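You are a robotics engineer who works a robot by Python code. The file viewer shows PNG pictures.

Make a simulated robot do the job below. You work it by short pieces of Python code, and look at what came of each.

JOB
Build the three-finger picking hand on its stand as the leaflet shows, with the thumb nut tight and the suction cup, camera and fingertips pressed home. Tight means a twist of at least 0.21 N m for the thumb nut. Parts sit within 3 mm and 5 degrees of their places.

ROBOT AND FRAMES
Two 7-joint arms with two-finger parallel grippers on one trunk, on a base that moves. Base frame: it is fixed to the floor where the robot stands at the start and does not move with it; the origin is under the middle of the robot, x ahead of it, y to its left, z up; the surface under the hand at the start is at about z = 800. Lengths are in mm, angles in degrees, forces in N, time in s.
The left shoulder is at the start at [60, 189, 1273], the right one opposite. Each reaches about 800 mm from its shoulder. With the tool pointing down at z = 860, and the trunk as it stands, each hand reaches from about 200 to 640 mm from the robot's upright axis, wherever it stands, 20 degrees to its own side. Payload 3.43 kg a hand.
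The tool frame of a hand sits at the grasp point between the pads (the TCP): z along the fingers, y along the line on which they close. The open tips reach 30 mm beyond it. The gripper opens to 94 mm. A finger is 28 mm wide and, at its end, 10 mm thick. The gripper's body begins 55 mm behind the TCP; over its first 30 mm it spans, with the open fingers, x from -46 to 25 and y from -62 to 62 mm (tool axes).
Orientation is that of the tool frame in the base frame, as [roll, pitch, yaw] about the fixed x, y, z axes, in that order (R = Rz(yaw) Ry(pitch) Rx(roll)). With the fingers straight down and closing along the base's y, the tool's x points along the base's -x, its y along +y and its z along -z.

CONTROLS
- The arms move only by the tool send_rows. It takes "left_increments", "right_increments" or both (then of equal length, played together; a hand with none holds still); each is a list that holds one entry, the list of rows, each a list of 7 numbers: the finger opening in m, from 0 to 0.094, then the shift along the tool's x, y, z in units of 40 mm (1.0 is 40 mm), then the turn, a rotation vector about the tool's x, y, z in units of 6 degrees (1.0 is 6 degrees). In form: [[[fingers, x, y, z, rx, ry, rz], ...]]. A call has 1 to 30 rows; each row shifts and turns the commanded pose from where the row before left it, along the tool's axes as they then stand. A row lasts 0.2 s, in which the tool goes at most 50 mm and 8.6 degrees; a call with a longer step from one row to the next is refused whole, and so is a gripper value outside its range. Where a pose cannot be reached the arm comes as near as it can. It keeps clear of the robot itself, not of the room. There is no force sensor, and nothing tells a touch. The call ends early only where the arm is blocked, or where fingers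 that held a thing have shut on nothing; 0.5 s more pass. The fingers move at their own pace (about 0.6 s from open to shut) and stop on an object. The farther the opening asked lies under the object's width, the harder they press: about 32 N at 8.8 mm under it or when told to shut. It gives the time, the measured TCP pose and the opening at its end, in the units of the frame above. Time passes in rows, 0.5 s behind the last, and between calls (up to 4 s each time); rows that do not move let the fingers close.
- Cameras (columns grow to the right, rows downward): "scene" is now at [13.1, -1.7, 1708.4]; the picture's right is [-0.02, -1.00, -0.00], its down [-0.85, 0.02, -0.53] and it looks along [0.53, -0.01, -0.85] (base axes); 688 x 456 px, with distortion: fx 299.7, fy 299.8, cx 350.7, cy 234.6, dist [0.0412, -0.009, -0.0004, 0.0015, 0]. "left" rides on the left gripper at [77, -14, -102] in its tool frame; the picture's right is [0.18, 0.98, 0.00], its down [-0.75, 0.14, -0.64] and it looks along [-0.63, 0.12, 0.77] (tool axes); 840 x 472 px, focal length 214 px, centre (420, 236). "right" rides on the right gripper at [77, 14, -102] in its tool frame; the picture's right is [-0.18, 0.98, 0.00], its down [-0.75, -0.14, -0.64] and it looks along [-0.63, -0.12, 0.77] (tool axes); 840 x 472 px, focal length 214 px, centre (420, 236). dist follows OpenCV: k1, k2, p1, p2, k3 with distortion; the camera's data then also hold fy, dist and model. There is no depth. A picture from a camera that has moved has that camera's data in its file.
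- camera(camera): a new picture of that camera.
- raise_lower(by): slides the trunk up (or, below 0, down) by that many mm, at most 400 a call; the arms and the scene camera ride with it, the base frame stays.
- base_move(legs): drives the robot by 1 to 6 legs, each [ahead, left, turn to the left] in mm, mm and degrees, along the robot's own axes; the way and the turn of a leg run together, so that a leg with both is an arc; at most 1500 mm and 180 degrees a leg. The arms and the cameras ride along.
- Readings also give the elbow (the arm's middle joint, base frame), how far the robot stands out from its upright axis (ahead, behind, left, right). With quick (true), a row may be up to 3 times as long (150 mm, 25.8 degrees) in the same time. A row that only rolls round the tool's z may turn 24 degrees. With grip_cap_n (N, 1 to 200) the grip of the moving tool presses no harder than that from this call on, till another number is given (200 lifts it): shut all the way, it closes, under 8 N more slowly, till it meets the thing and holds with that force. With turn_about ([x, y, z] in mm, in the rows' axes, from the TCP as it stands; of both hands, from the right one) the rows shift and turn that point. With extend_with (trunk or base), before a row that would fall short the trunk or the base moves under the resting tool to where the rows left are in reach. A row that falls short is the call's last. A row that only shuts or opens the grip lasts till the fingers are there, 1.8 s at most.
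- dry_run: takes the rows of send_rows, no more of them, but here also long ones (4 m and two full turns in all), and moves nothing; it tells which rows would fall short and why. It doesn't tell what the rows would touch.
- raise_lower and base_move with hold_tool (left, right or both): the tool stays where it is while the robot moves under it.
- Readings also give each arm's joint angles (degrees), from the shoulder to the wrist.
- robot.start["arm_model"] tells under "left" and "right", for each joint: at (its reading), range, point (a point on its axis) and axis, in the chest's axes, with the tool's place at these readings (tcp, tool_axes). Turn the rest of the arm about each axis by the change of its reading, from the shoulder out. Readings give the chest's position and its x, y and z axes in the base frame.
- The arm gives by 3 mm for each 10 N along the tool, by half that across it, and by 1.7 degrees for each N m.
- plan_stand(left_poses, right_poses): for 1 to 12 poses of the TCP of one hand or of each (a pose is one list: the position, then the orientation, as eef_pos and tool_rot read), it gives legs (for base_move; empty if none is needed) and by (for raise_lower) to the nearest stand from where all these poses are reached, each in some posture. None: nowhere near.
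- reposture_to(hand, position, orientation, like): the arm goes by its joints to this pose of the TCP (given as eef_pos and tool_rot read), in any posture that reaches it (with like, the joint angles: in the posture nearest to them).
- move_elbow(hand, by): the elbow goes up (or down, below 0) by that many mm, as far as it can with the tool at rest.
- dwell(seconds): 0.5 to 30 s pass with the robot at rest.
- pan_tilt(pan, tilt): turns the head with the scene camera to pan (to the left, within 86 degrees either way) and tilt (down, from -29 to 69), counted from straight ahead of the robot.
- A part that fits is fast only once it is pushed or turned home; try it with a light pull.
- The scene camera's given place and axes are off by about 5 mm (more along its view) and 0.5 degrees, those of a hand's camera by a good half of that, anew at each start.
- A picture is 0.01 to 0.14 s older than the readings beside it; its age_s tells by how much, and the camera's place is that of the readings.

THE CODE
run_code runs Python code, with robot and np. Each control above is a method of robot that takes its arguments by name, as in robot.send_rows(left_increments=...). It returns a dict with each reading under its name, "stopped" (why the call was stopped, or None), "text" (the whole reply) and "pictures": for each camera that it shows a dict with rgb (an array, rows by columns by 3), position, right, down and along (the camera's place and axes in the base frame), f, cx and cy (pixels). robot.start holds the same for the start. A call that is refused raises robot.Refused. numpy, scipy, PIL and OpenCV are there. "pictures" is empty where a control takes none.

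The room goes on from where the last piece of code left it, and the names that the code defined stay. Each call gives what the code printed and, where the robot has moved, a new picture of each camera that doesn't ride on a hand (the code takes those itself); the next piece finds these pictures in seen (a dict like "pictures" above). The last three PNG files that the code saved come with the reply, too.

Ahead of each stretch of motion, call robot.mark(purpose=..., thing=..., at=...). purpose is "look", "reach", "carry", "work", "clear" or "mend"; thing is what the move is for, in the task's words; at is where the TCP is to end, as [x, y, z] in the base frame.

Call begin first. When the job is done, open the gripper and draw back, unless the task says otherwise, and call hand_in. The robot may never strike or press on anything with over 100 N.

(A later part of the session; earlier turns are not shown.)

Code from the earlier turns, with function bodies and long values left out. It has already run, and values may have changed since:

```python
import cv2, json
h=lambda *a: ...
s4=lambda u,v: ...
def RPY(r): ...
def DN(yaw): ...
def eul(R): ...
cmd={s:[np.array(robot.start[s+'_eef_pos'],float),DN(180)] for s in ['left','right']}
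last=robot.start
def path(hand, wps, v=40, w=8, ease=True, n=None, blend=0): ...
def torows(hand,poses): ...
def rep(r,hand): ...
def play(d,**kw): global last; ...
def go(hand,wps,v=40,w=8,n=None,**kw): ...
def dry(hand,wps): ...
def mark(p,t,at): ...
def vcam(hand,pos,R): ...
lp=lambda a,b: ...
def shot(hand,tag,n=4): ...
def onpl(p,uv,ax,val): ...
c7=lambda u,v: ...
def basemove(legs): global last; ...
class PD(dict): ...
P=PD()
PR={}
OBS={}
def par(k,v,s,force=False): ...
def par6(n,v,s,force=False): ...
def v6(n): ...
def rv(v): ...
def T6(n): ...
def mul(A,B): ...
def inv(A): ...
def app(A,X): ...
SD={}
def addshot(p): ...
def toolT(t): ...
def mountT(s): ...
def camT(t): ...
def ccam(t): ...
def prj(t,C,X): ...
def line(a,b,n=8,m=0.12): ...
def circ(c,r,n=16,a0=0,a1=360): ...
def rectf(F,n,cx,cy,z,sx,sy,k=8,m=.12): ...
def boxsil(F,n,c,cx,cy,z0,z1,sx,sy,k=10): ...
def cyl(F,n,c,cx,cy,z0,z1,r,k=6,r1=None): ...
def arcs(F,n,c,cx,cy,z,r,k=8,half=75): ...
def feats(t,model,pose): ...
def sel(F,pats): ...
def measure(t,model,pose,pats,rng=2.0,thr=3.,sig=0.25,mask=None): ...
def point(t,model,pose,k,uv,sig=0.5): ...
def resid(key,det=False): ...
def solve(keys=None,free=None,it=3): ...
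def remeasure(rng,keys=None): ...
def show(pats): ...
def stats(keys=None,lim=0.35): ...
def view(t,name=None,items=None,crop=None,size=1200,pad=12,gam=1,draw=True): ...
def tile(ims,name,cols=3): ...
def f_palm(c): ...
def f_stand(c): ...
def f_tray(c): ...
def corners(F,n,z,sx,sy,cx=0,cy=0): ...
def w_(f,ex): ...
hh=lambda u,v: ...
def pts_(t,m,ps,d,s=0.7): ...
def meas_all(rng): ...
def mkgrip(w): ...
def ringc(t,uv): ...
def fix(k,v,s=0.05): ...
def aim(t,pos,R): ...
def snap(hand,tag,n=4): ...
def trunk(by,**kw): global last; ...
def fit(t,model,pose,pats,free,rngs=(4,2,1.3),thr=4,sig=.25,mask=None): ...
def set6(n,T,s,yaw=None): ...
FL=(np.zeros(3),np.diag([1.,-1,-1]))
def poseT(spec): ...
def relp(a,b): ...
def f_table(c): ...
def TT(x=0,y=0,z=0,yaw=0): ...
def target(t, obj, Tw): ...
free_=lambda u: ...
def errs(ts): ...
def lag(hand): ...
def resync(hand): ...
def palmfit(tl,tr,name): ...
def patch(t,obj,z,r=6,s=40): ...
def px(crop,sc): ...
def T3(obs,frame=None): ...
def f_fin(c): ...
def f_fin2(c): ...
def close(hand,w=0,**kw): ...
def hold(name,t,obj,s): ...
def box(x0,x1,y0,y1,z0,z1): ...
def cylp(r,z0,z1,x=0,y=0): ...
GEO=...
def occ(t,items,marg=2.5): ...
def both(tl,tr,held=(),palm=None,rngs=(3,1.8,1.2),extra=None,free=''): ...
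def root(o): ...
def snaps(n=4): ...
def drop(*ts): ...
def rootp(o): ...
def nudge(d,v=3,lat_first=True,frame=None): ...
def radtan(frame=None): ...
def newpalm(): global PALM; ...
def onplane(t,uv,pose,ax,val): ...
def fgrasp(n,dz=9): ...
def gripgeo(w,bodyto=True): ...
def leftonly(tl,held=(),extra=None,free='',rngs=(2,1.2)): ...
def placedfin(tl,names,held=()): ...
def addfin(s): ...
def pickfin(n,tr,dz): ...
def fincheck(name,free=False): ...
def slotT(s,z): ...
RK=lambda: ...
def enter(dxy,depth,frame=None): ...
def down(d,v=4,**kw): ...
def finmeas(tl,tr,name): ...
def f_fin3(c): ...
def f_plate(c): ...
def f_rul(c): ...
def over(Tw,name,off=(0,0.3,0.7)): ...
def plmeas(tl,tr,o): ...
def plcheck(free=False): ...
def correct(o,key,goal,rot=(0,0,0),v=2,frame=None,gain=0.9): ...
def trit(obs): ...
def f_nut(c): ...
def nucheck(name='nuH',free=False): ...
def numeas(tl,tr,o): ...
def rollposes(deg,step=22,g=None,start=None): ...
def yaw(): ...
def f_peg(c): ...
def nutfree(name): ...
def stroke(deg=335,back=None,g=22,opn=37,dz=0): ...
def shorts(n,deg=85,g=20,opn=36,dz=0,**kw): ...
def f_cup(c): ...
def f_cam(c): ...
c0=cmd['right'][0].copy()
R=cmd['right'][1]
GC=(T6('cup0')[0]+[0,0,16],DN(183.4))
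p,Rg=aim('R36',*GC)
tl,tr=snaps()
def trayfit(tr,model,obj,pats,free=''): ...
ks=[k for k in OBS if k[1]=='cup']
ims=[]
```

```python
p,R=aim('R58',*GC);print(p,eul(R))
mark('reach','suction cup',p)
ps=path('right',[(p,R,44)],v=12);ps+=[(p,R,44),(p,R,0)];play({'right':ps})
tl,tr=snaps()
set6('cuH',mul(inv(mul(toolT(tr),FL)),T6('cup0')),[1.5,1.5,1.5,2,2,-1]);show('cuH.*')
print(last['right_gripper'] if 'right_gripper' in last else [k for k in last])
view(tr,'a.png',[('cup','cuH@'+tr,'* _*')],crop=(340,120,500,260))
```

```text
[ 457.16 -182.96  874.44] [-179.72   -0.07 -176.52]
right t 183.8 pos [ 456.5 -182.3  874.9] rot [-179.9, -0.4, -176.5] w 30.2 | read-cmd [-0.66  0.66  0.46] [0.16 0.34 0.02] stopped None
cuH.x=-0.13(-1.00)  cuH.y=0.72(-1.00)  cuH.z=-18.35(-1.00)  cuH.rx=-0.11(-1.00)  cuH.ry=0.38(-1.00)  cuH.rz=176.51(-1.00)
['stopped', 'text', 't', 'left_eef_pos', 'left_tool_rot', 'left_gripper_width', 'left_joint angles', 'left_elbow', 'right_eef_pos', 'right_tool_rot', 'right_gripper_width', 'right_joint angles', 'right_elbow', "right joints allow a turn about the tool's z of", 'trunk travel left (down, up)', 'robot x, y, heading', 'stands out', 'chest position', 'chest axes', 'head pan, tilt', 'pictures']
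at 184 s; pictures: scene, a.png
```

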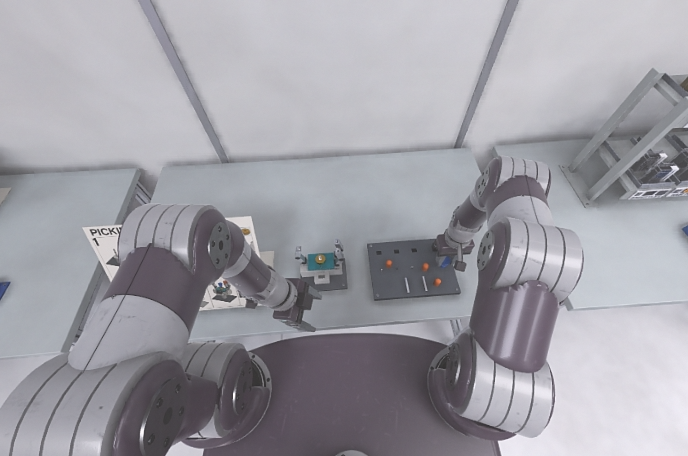

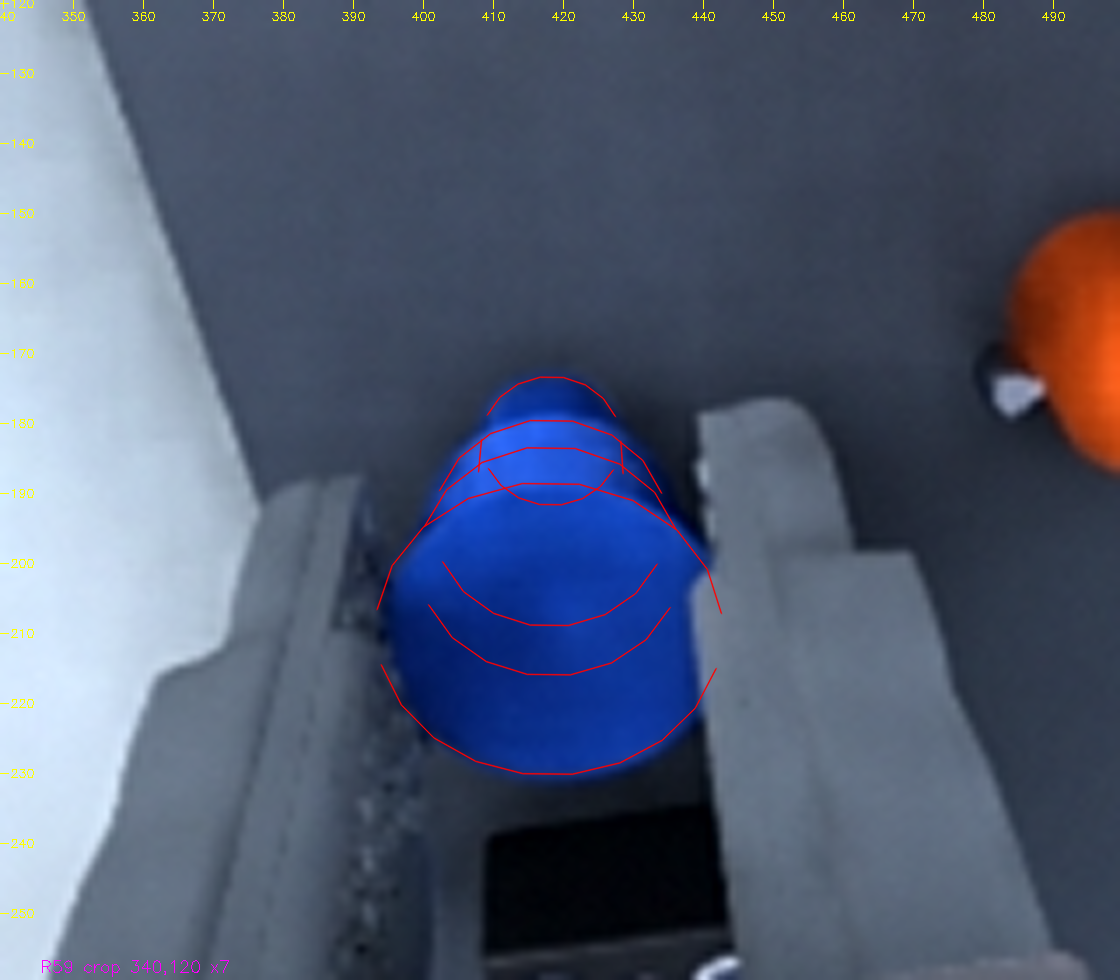

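```python
GEO['cup']=[cylp(16,-1,0),cylp(13,-24,-8),cylp(8,-40.7,-20)]
P['cuH.y']=0;PR['cuH.y']=(0,PR['cuH.y'][1]) if isinstance(PR['cuH.y'],tuple) else [0,PR['cuH.y'][1]]
Tw=mul(T6('stand'),TT(0.15,0.05,124+7+P['cu.h'],-3.39))
p,R=over(Tw,'cuH');print(p,eul(R))
c0=cmd['right'][0]
wp=[(c0+[0,0,30],None,None,20),(c0+[0,15,80],None,None),([450,-60,1030],R,None),([443,90,1072],R,None),([p[0]+1,p[1]-25,1072],R,None),([p[0],p[1]-3,1058],R,None,25),(p+[0,0,25],R,None,25),(p,R,None,14)]
dry('right',wp)
mark('carry','suction cup',p);go('right',wp)
def cumeas(tl,tr,o):
    def f(rg):
        FING=[('fT','finP'),('fA','finP'),('fB','finP')]
        near=[('tool@'+tr,[g for g in gripgeo(SD[tr]['w'],False) if np.linalg.norm(app(toolT(tr),g.mean(0))[:2]-camT(tl)[0][:2])<np.linalg.norm(poseT(o)[0][:2]-camT(tl)[0][:2])+3])]
        measure(tl,'cup',o,'lipN _sbN _ss*',rg,3,.3,occ(tl,[('fT','finP')]+near,1.5))
        measure(tr,'cup',o,'lipX _sbN',rg,2,.3,occ(tr,FING,1))
        measure(tr,'plate','plate','top? hF hB',rg,3,.3,occ(tr,FING+[(o,'cup'),('nutA','nut'),('stand','post')]))
        measure(tl,'plate','plate','topB topR _botF _botL',rg,4,.3,occ(tl,[('fT','finP'),(o,'cup'),('nutA','nut'),('stand','post'),('tool@'+tr,gripgeo(SD[tr]['w']))]))
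        for t in (tl,tr): measure(t,'nut','nutA','t* _b*',rg,3,.3,occ(t,FING+[(o,'cup'),('stand',[cylp(3.8,111,124.5)])],1.5))
    return f
def cucheck(name='cuH',free=True):
    tl,tr=snaps();o=name+'@'+tr
    both(tl,tr,[(o,'cup')],extra=cumeas(tl,tr,o),free=name+'.*' if free else '',rngs=(3,3,1.5,1.2));relp(o,'stand')
    q=app(mul(inv(T6('stand')),poseT(o)),[0,0,-P['cu.h']]);print('bottom in stand',q);show(name+'.*');return tl,tr,q
tl,tr,q=cucheck()
view(tl,'a.png',crop=(570,140,730,280));view(tr,'b.png',crop=(350,120,490,250))
```

```text
[438.61 206.37 997.05] [ 179.96    0.32 -176.51]
Traceback (most recent call last):
  File "code93", line 7, in <module>
    dry('right',wp)
    ~~~^^^^^^^^^^^^
  File "code5", line 52, in dry
    r=robot.dry_run(**{hand+'_increments':[torows(hand,[(np.array(a[0],float),a[1],grip[hand]) for a in wps])]});print(r['text'])
                                           ~~~~~~^^^^^^^^^^^^^^^^^^^^^^^^^^^^^^^^^^^^^^^^^^^^^^^^^^^^^^^^^^^^
  File "code5", line 33, in torows
    rows.append([float(g)/1000]+list(map(float,R.T@(q-p)/40))+list(map(float,np.degrees(Rot.from_matrix(R.T@S).as_rotvec())/6)))
                                                                                                        ~~~^~
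ValueError: matmul: Input operand 1 does not have enough dimensions (has 0, gufunc core with signature (n?,k),(k,m?)->(n?,m?) requires 1)
at 184 s; pictures: none, as the robot has not moved
```

```python
R0_=cmd['right'][1]
wp=[(c0+[0,0,30],R0_,None,20),(c0+[0,15,80],R0_,None),([450,-60,1030],R,None),([443,90,1072],R,None),([p[0]+1,p[1]-25,1072],R,None),([p[0],p[1]-3,1058],R,None,25),(p+[0,0,25],R,None,25),(p,R,None,14)]
dry('right',wp)
def cumeas(tl,tr,o):
    def f(rg):
        FING=[('fT','finP'),('fA','finP'),('fB','finP')]
        near=[('tool@'+tr,[g for g in gripgeo(SD[tr]['w'],False) if np.linalg.norm(app(toolT(tr),g.mean(0))[:2]-camT(tl)[0][:2])<np.linalg.norm(poseT(o)[0][:2]-camT(tl)[0][:2])+3])]
        measure(tl,'cup',o,'lipN _sbN _ss*',rg,3,.3,occ(tl,[('fT','finP')]+near,1.5))
        measure(tr,'cup',o,'lipX _sbN',rg,2,.3,occ(tr,FING,1))
        measure(tr,'plate','plate','top? hF hB',rg,3,.3,occ(tr,FING+[(o,'cup'),('nutA','nut'),('stand','post')]))
        measure(tl,'plate','plate','topB topR _botF _botL',rg,4,.3,occ(tl,[('fT','finP'),(o,'cup'),('nutA','nut'),('stand','post'),('tool@'+tr,gripgeo(SD[tr]['w']))]))
        for t in (tl,tr): measure(t,'nut','nutA','t* _b*',rg,3,.3,occ(t,FING+[(o,'cup'),('stand',[cylp(3.8,111,124.5)])],1.5))
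    return f
def cucheck(name='cuH',free=True):
    tl,tr=snaps();o=name+'@'+tr
    both(tl,tr,[(o,'cup')],extra=cumeas(tl,tr,o),free=name+'.*' if free else '',rngs=(3,3,1.5,1.2));relp(o,'stand')
    q=app(mul(inv(T6('stand')),poseT(o)),[0,0,-P['cu.h']]);print('bottom in stand',q);show(name+'.*');return tl,tr,q
mark('carry','suction cup',p);go('right',wp)
tl,tr,q=cucheck()
view(tl,'a.png',crop=(570,140,730,280));view(tr,'b.png',crop=(350,120,490,250))
```

```text
every row is in reach
right t 188.1 pos [438.8 207.  997.9] rot [180.0, 0.2, -176.5] w 30.2 | read-cmd [0.19 0.63 0.85] [-0.04  0.12  0.01] stopped None
L60/palm 0.33 L60/stand 0.11 L60/table 0.22 R60/palm 0.38 R60/stand 0.16 R60/tray 0.09 L60/cup 0.30 R60/cup 0.19 R60/plate 0.51 L60/plate 0.34 L60/nut 0.40 R60/nut 0.28
palm_8 in stand [-0.13  0.51 88.94  0.07  0.05  0.02] +- [0.06 0.06 0.07 0.03 0.03 0.07]
R60 [-0.44 -0.59  0.23  0.01  0.1   0.02] fit-read [-0.26 -0.3  -0.24] fit-cmd [-0.07  0.33  0.61] [-0.03  0.19  0.01]
cuH@R60 in stand [  0.45   0.39 173.43  -0.01   0.21  -3.38] +- [0.24 0.23 0.14 0.32 0.29 0.02]
bottom in stand [  0.3    0.39 132.75]
cuH.x=-0.42(0.25)  cuH.y=0.30(0.22)  cuH.z=-17.92(0.23)  cuH.rx=0.01(0.32)  cuH.ry=-0.32(0.28)  cuH.rz=176.51(-1.00)
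at 188 s; pictures: scene, a.png, b.png
```

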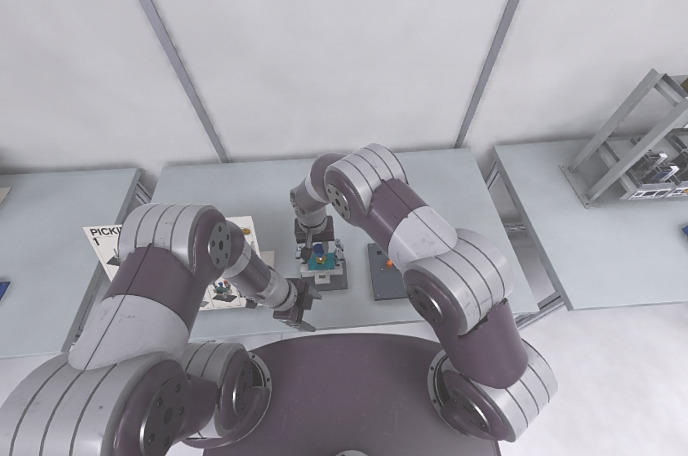

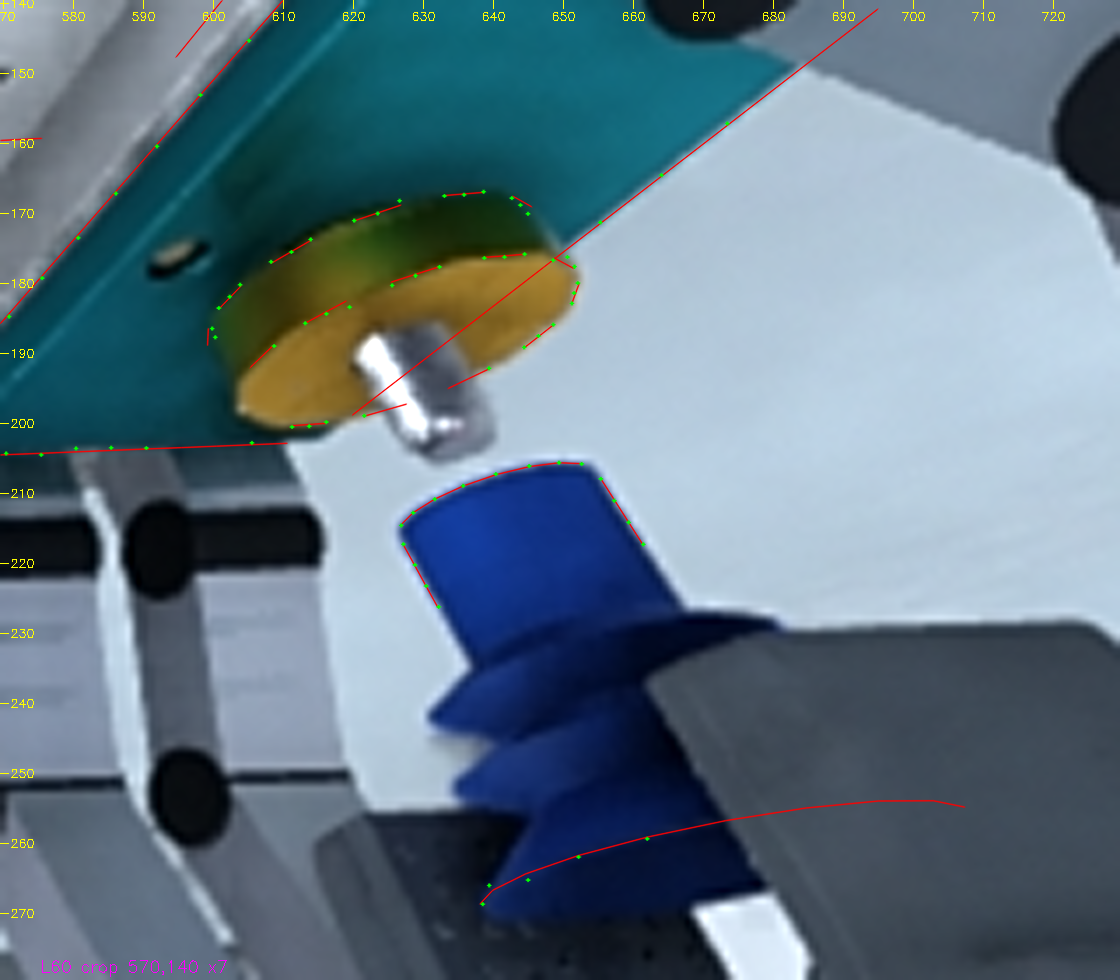

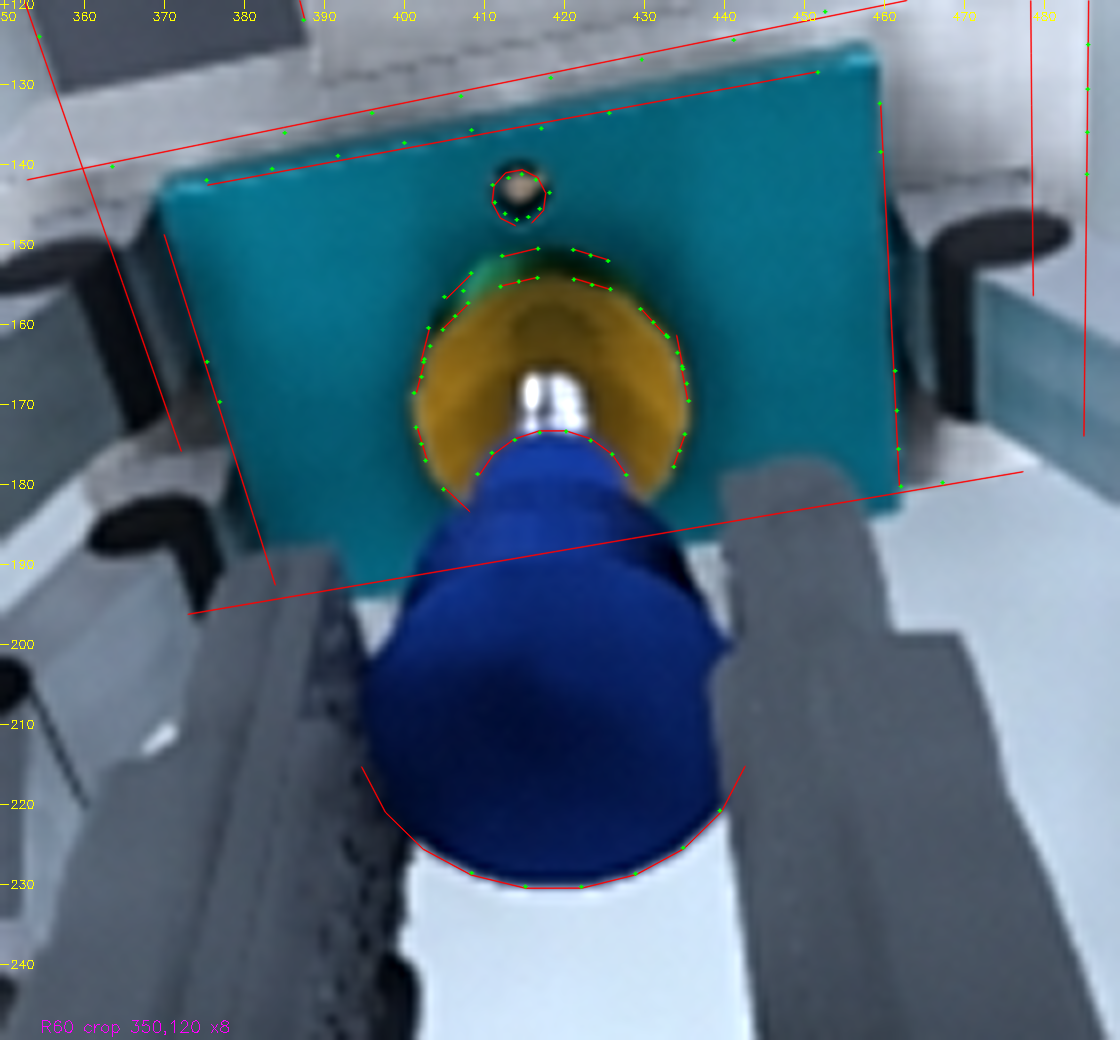

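```python
o='cuH@'+tr
mark('carry','suction cup',cmd['right'][0]-[0,0,7.2])
correct(o,[0,0,-P['cu.h']],[0.2,0.2,125.5],v=3,frame='stand')
tl,tr,q=cucheck();relp('nutA','stand')
view(tl,'a.png',crop=(590,160,690,240))
```

```text
right t 189.1 pos [438.6 205.7 990.7] rot [180.0, 0.2, -176.5] w 30.2 | read-cmd [ 0.07 -0.49  0.9 ] [-0.04  0.12  0.01] stopped None
L61/palm 0.35 L61/stand 0.11 L61/table 0.20 R61/palm 0.36 R61/stand 0.16 R61/tray 0.08 L61/cup 0.34 R61/cup 0.26 R61/plate 0.54 L61/plate 0.36 L61/nut 0.43 R61/nut 0.22
palm_8 in stand [-0.06  0.5  88.91  0.07  0.05  0.01] +- [0.06 0.06 0.07 0.03 0.03 0.07]
R61 [ 0.06  0.01 -0.2  -0.01  0.04  0.03] fit-read [-0.07  0.02 -0.54] fit-cmd [ 0.   -0.46  0.35] [-0.01  0.14  0.02]
cuH@R61 in stand [  0.39  -0.56 165.93   0.19   0.3   -3.37] +- [0.24 0.23 0.15 0.31 0.29 0.02]
bottom in stand [  0.19  -0.41 125.25]
cuH.x=-0.42(0.25)  cuH.y=0.28(0.22)  cuH.z=-17.91(0.23)  cuH.rx=-0.18(0.32)  cuH.ry=-0.45(0.28)  cuH.rz=176.51(-1.00)
nutA in stand [  0.21   0.3  110.99   0.13   0.01  62.7 ] +- [0. 0. 0. 0. 0. 0.]
at 189 s; pictures: scene, a.png
```

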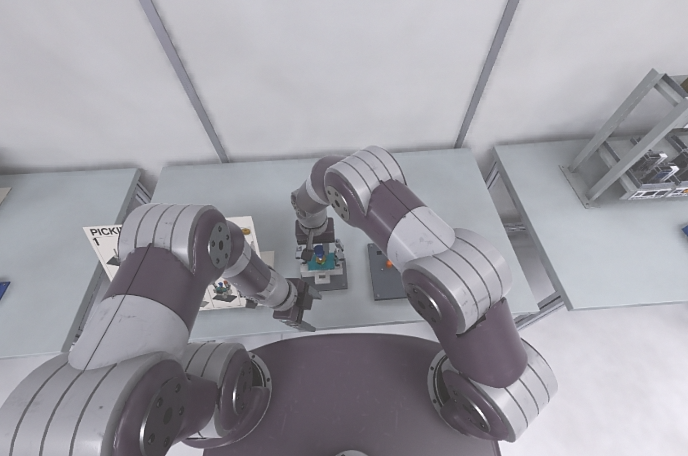

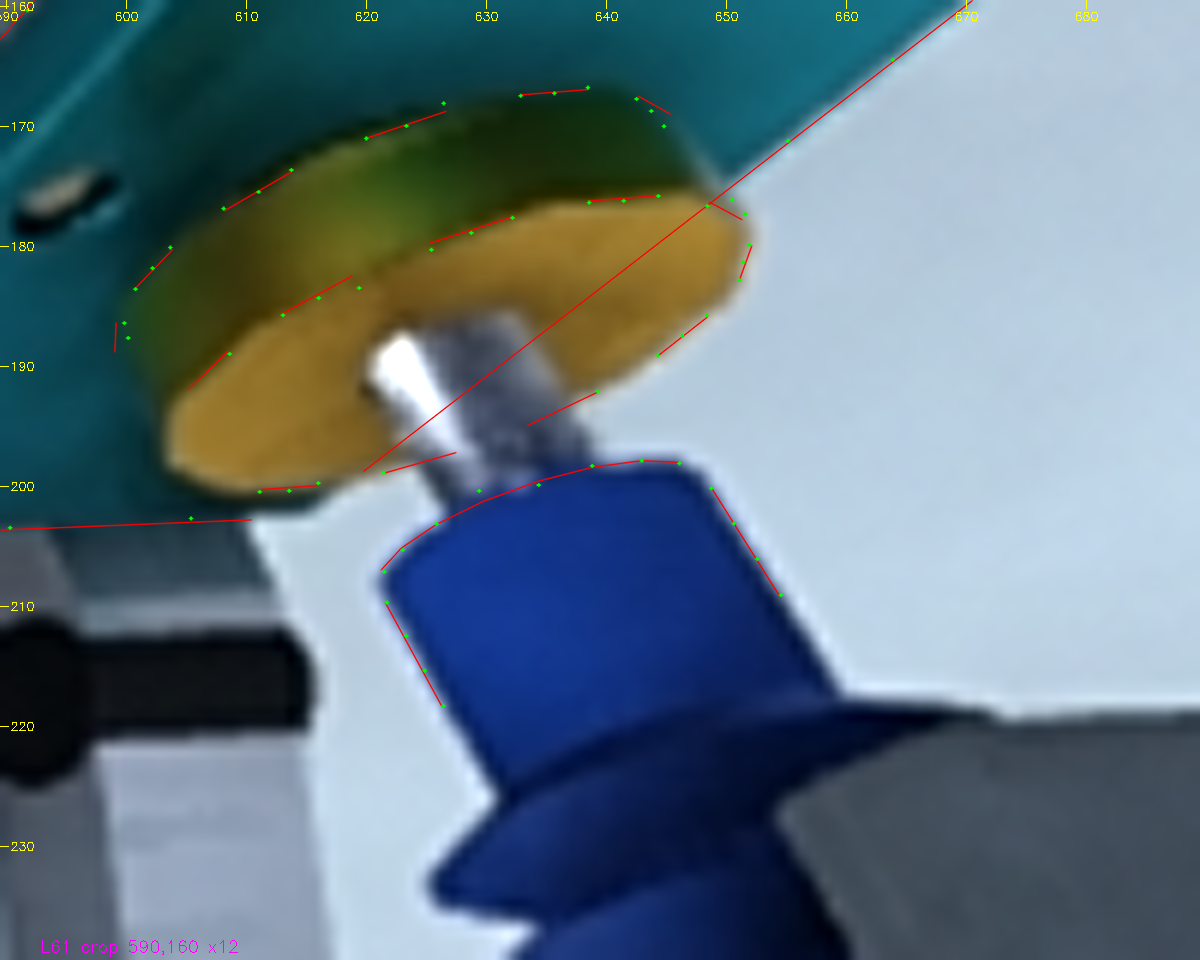

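```python
mark('work','suction cup',cmd['right'][0]-[0,0,6])
enter((0,0.45),6,'stand')
tl,tr,q=cucheck()
view(tl,'a.png',crop=(590,160,690,240))
```

```text
right t 190.4 pos [438.1 206.4 983.8] rot [180.0, 0.2, -176.5] w 30.2 | read-cmd [-0.4  -0.24 -0.  ] [-0.04  0.12  0.01] stopped None
L62/palm 0.34 L62/stand 0.11 L62/table 0.21 R62/palm 0.37 R62/stand 0.15 R62/tray 0.07 L62/cup 0.27 R62/cup 0.20 R62/plate 0.54 L62/plate 0.32 L62/nut 0.38 R62/nut 0.36
palm_8 in stand [-0.08  0.53 88.95  0.07  0.06 -0.02] +- [0.06 0.06 0.07 0.03 0.03 0.06]
R62 [ 0.16  0.12  0.28 -0.03  0.08  0.05] fit-read [0.26 0.69 0.12] fit-cmd [-0.14  0.46  0.11] [-0.04  0.16  0.02]
cuH@R62 in stand [  0.22   0.9  159.75  -0.04   0.17  -3.38] +- [0.23 0.23 0.16 0.31 0.29 0.02]
bottom in stand [  0.09   0.88 119.06]
cuH.x=-0.35(0.25)  cuH.y=0.19(0.22)  cuH.z=-17.86(0.23)  cuH.rx=0.03(0.32)  cuH.ry=-0.31(0.28)  cuH.rz=176.51(-1.00)
at 190 s; pictures: scene, a.png
```

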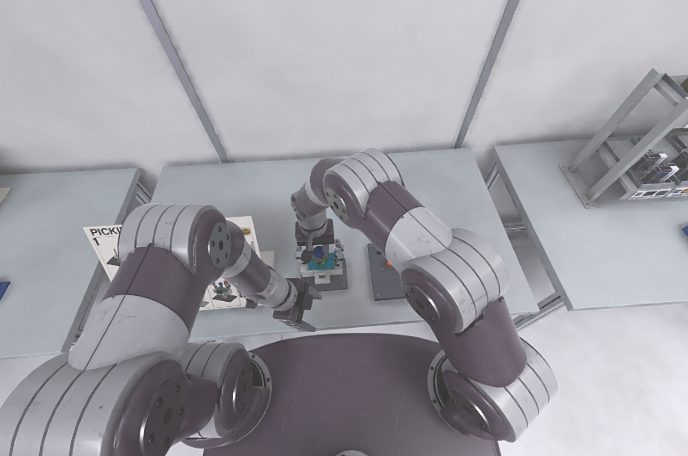

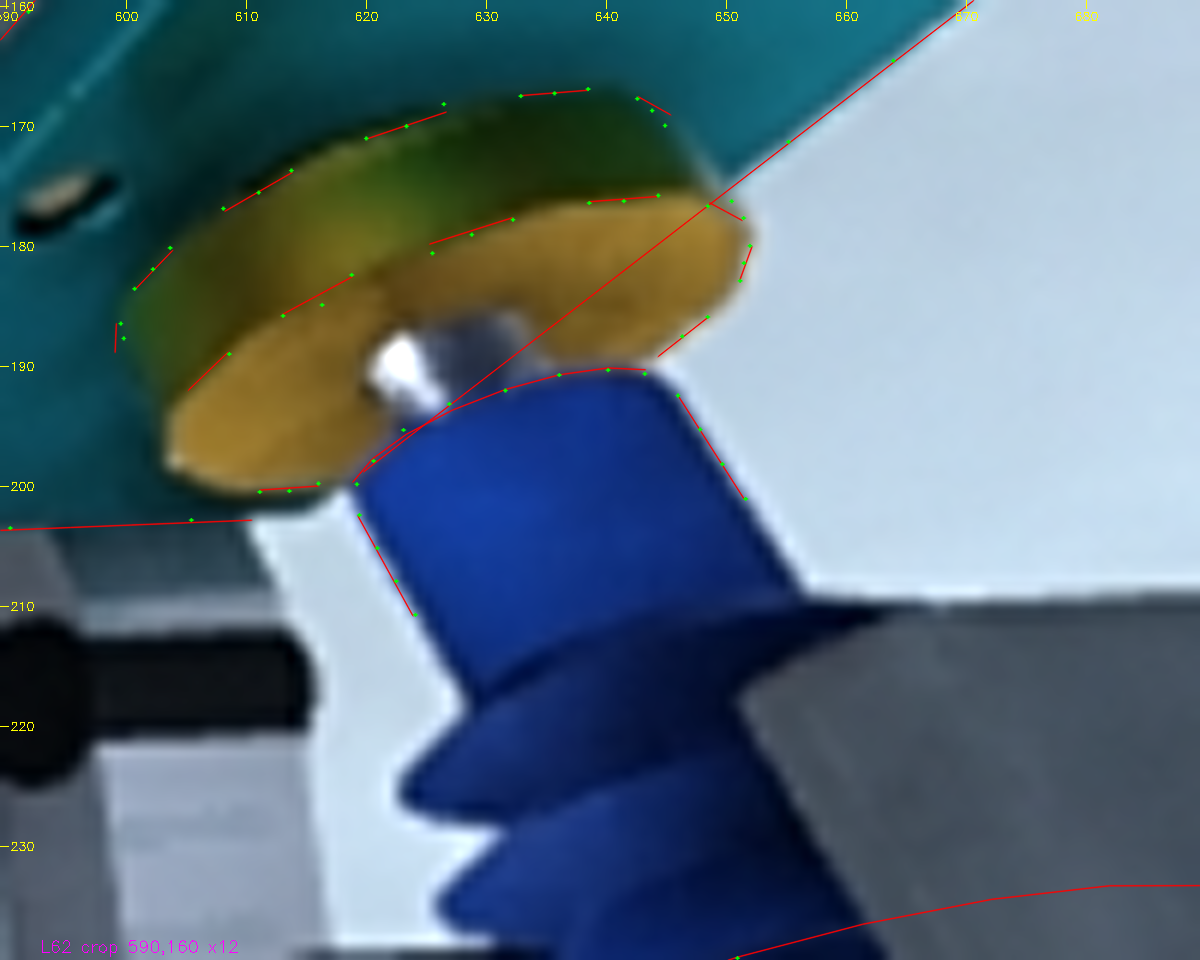

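```python
mark('work','suction cup',cmd['right'][0]-[0,0,9])
go('right',[(cmd['right'][0]+[0,-0.3,-9],None,None,2.5)])
tl,tr,q=cucheck()
view(tl,'a.png',crop=(590,150,700,260))
```

```text
right t 191.4 pos [438.5 206.1 982.2] rot [179.7, 0.3, -176.6] w 30.2 | read-cmd [-0.   -0.24  7.4 ] [ 0.26  0.04 -0.09] stopped None
L63/palm 0.36 L63/stand 0.09 L63/table 0.23 R63/palm 0.34 R63/stand 0.16 R63/tray 0.09 L63/cup 0.32 R63/cup 0.21 R63/plate 0.58 L63/plate 0.25 L63/nut 0.32 R63/nut 0.23
palm_8 in stand [-0.05  0.43 88.93  0.06  0.06 -0.08] +- [0.06 0.06 0.07 0.03 0.03 0.06]
R63 [-0.23  0.19 -0.34  0.07  0.07  0.09] fit-read [-0.19  0.09 -0.62] fit-cmd [-0.2  -0.14  6.77] [ 0.39  0.13 -0.03]
cuH@R63 in stand [  0.42  -0.04 157.16   0.83   0.9   -3.41] +- [0.23 0.23 0.16 0.31 0.28 0.02]
bottom in stand [ -0.18   0.59 116.48]
cuH.x=-0.64(0.25)  cuH.y=0.37(0.22)  cuH.z=-18.10(0.23)  cuH.rx=-0.46(0.32)  cuH.ry=-1.04(0.28)  cuH.rz=176.51(-1.00)
at 191 s; pictures: scene, a.png
```

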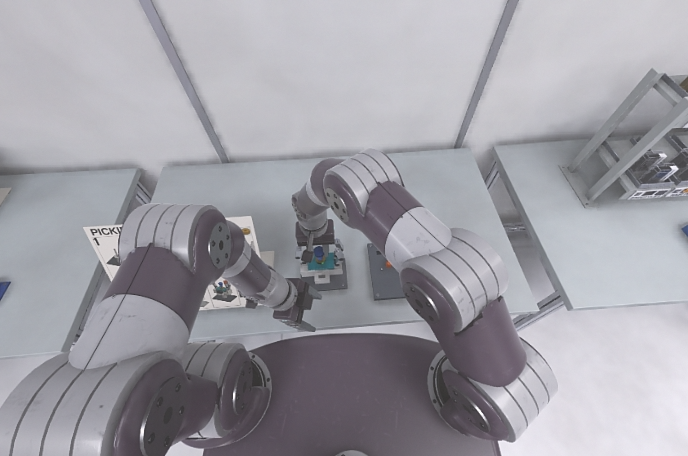

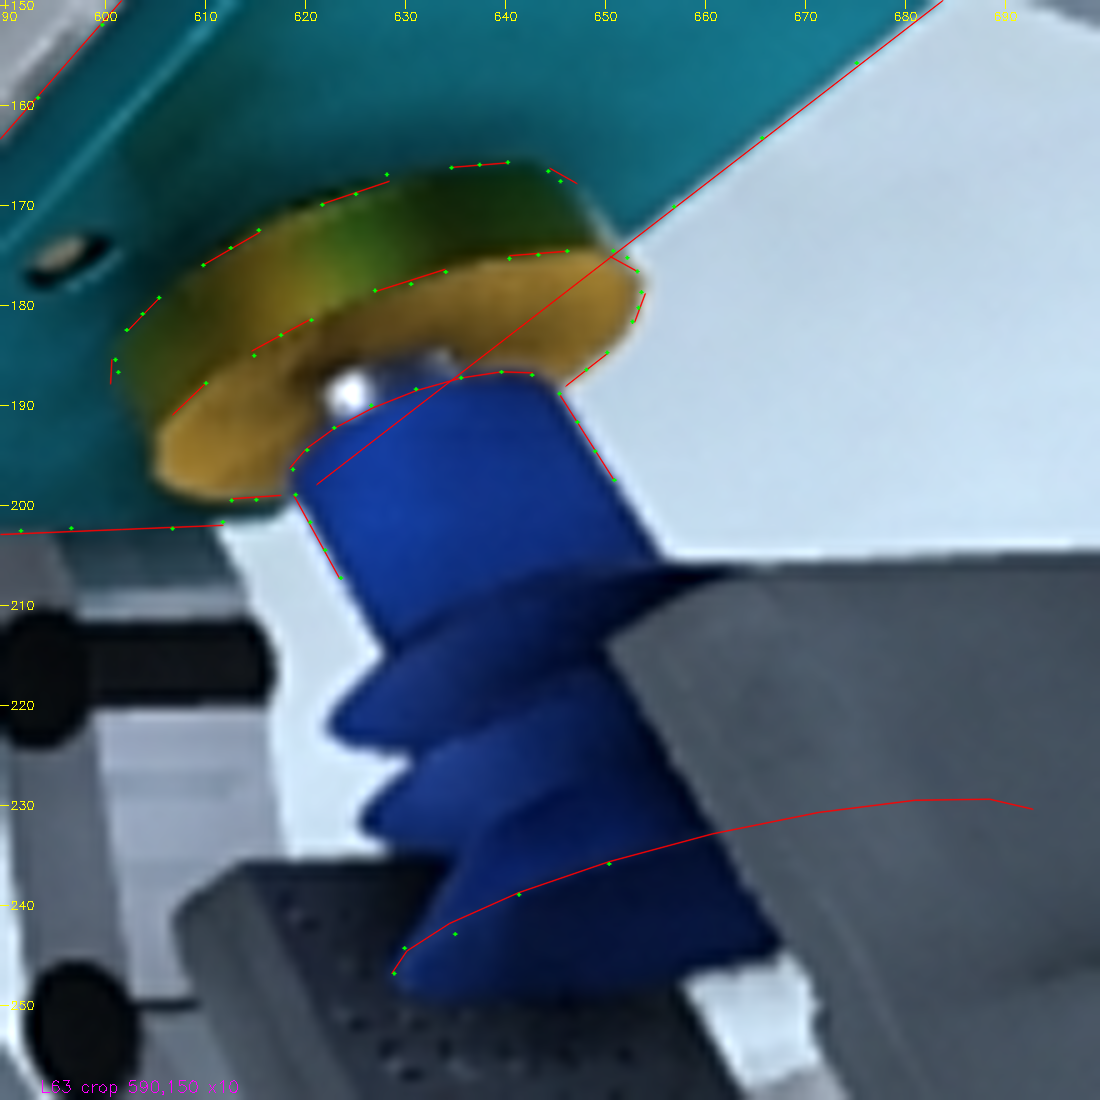

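```python
import glob,os
print(sorted(glob.glob('*.png')))
view('L63','a.png',[],crop=(0,0,840,472),size=1700)
view('L0','b.png',[],crop=(0,0,840,472),size=1700)
view('R63','c.png',[],crop=(0,0,840,472),size=1700)
```

```text
['a.png', 'b.png', 'c.png', 'd1.png', 'd2.png', 'full.png', 'l.png', 'r.png', 's.png']
at 191 s; pictures: a.png, b.png, c.png
```

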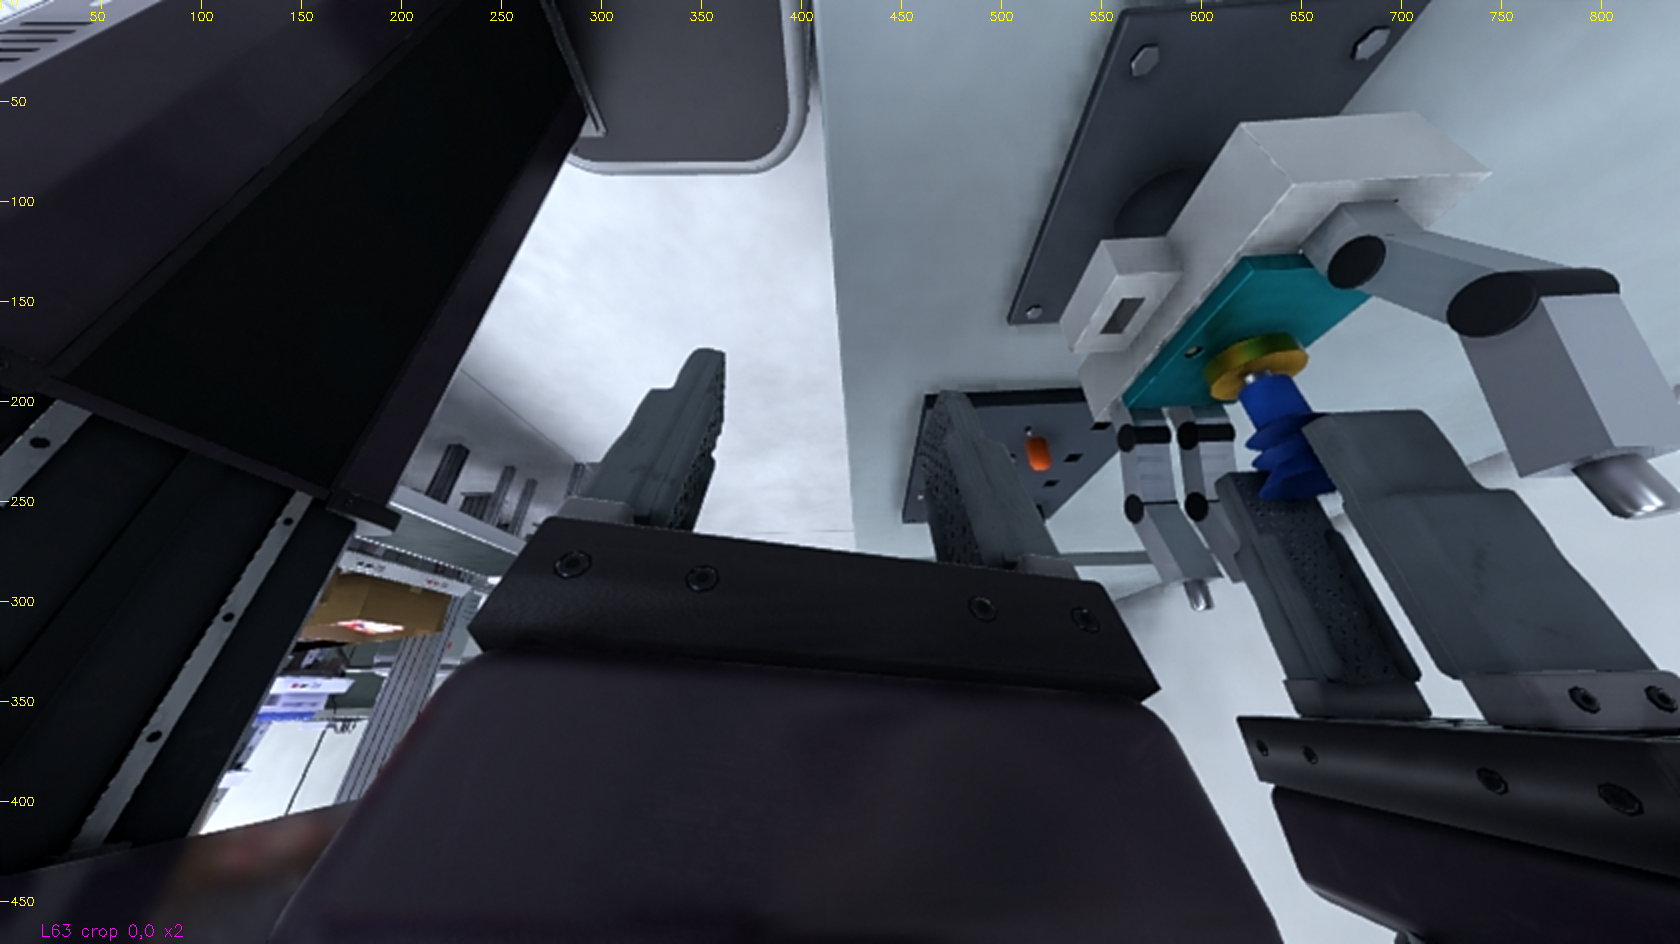

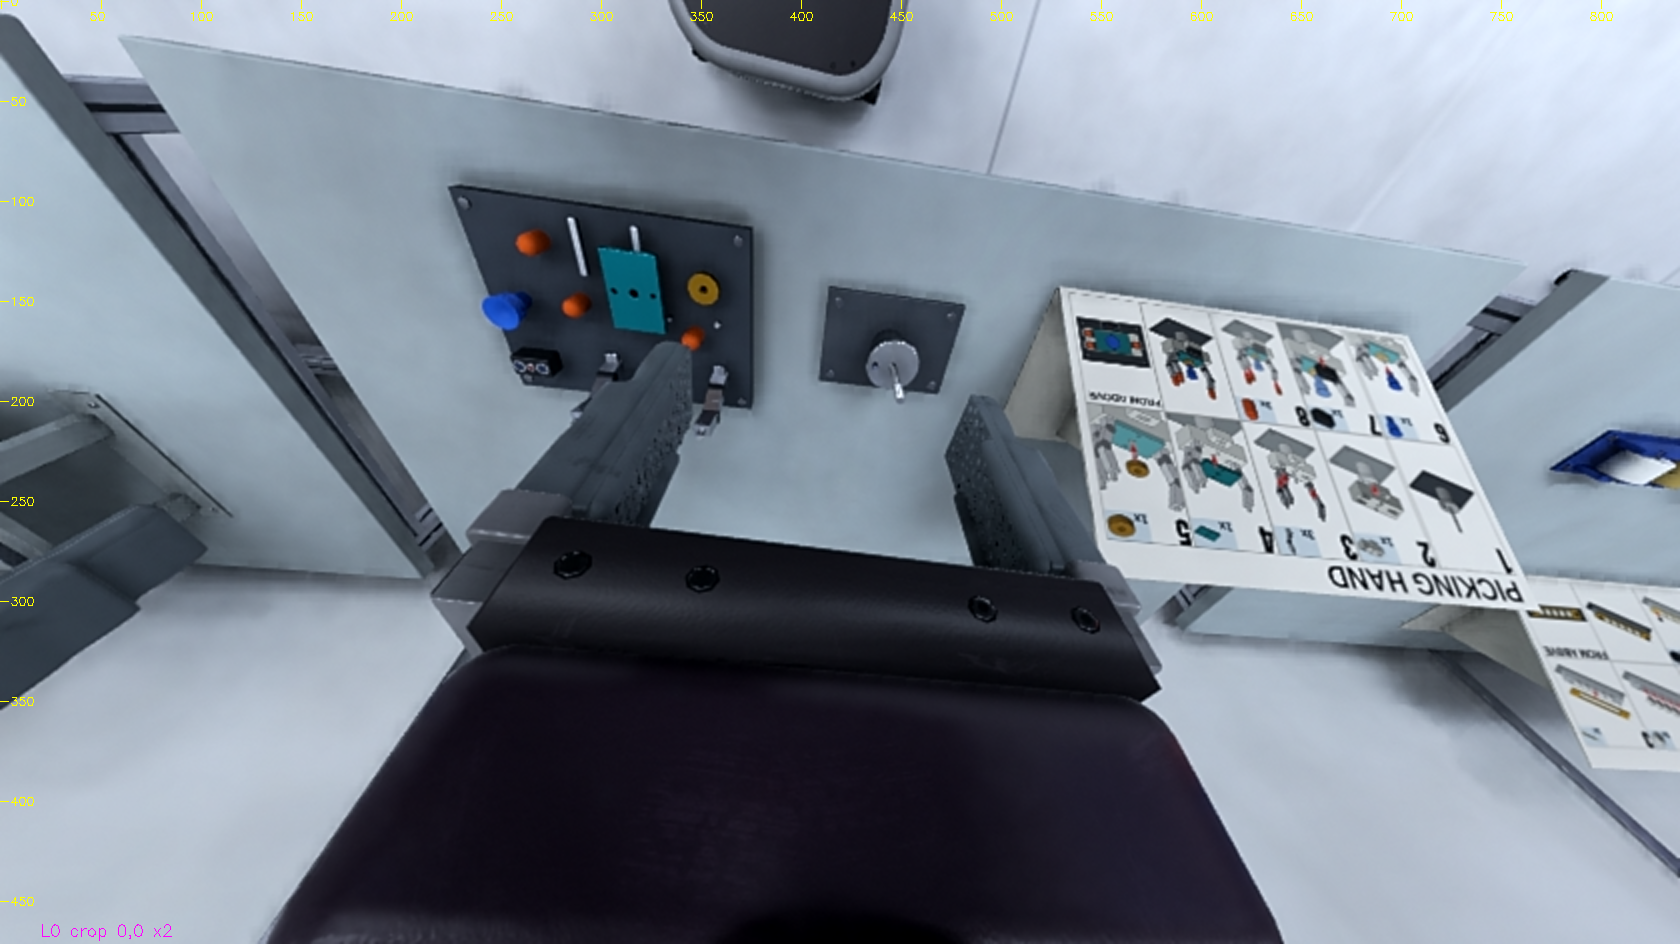

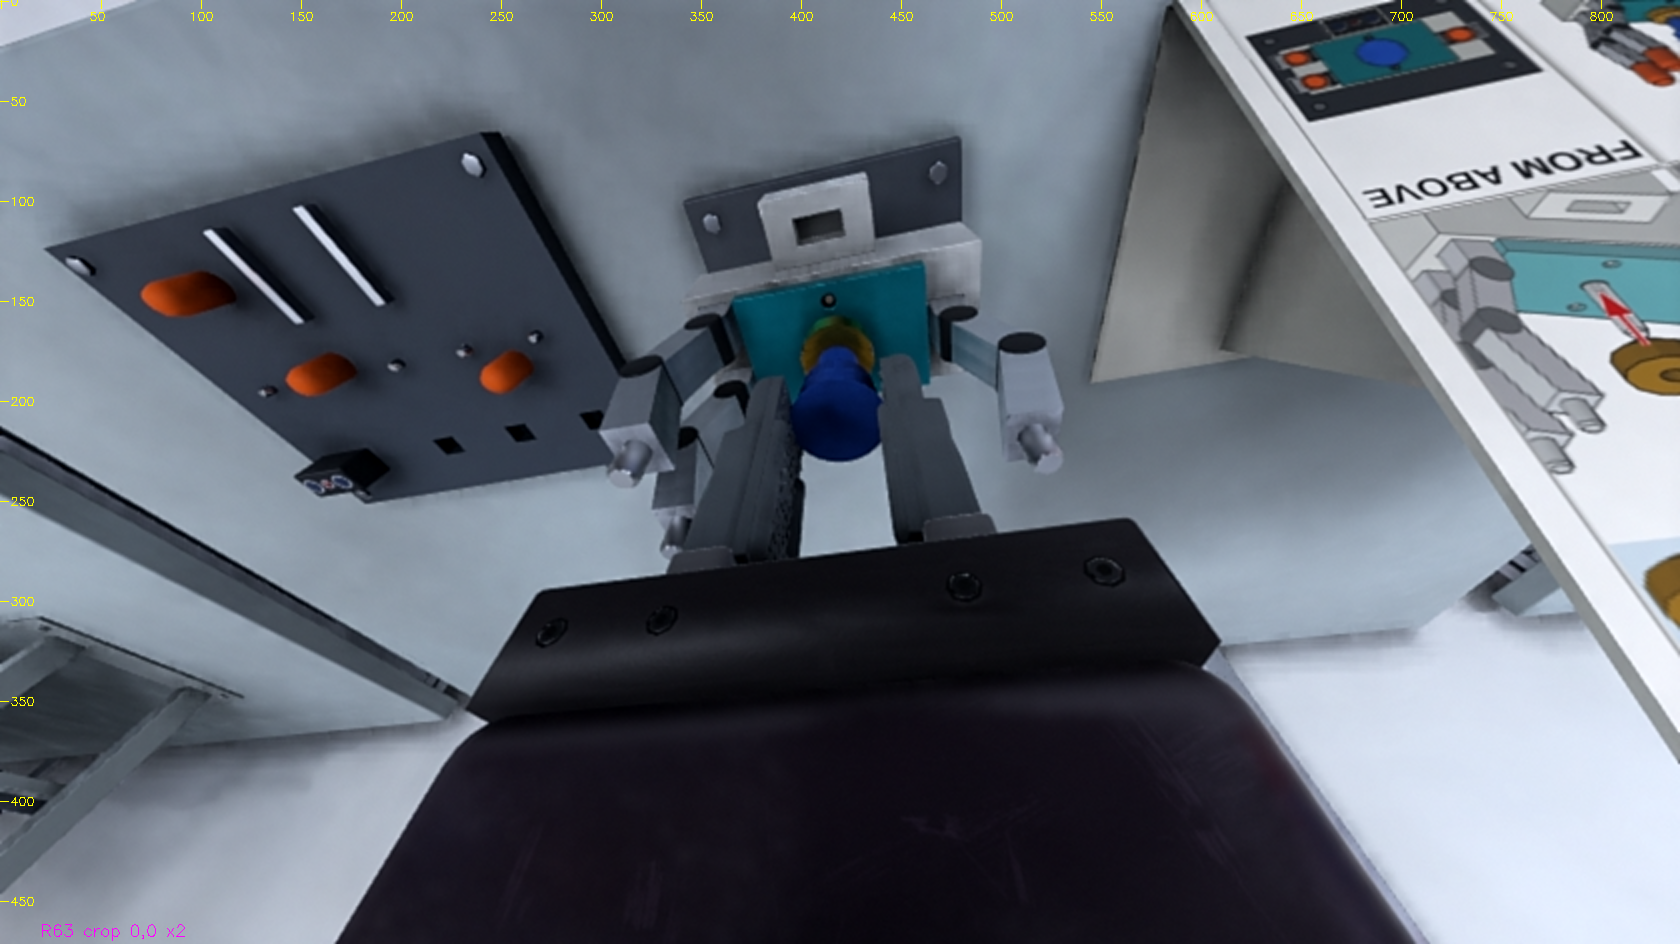

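```python
tg=['L1','L2','L3','L4','L5','L7','L8','L9','L13','R14','R21','R27','R32','R37','R43','R47','R50','R53']
ims=[]
for t in tg:
    im=cv2.resize(np.clip(SD[t]['img'],0,255).astype(np.uint8),(560,315),interpolation=cv2.INTER_AREA);cv2.putText(im,t,(10,300),0,.8,(255,255,0),2);ims.append(im)
tile(ims,'a.png',3)
```

```text
at 191 s; pictures: a.png
```

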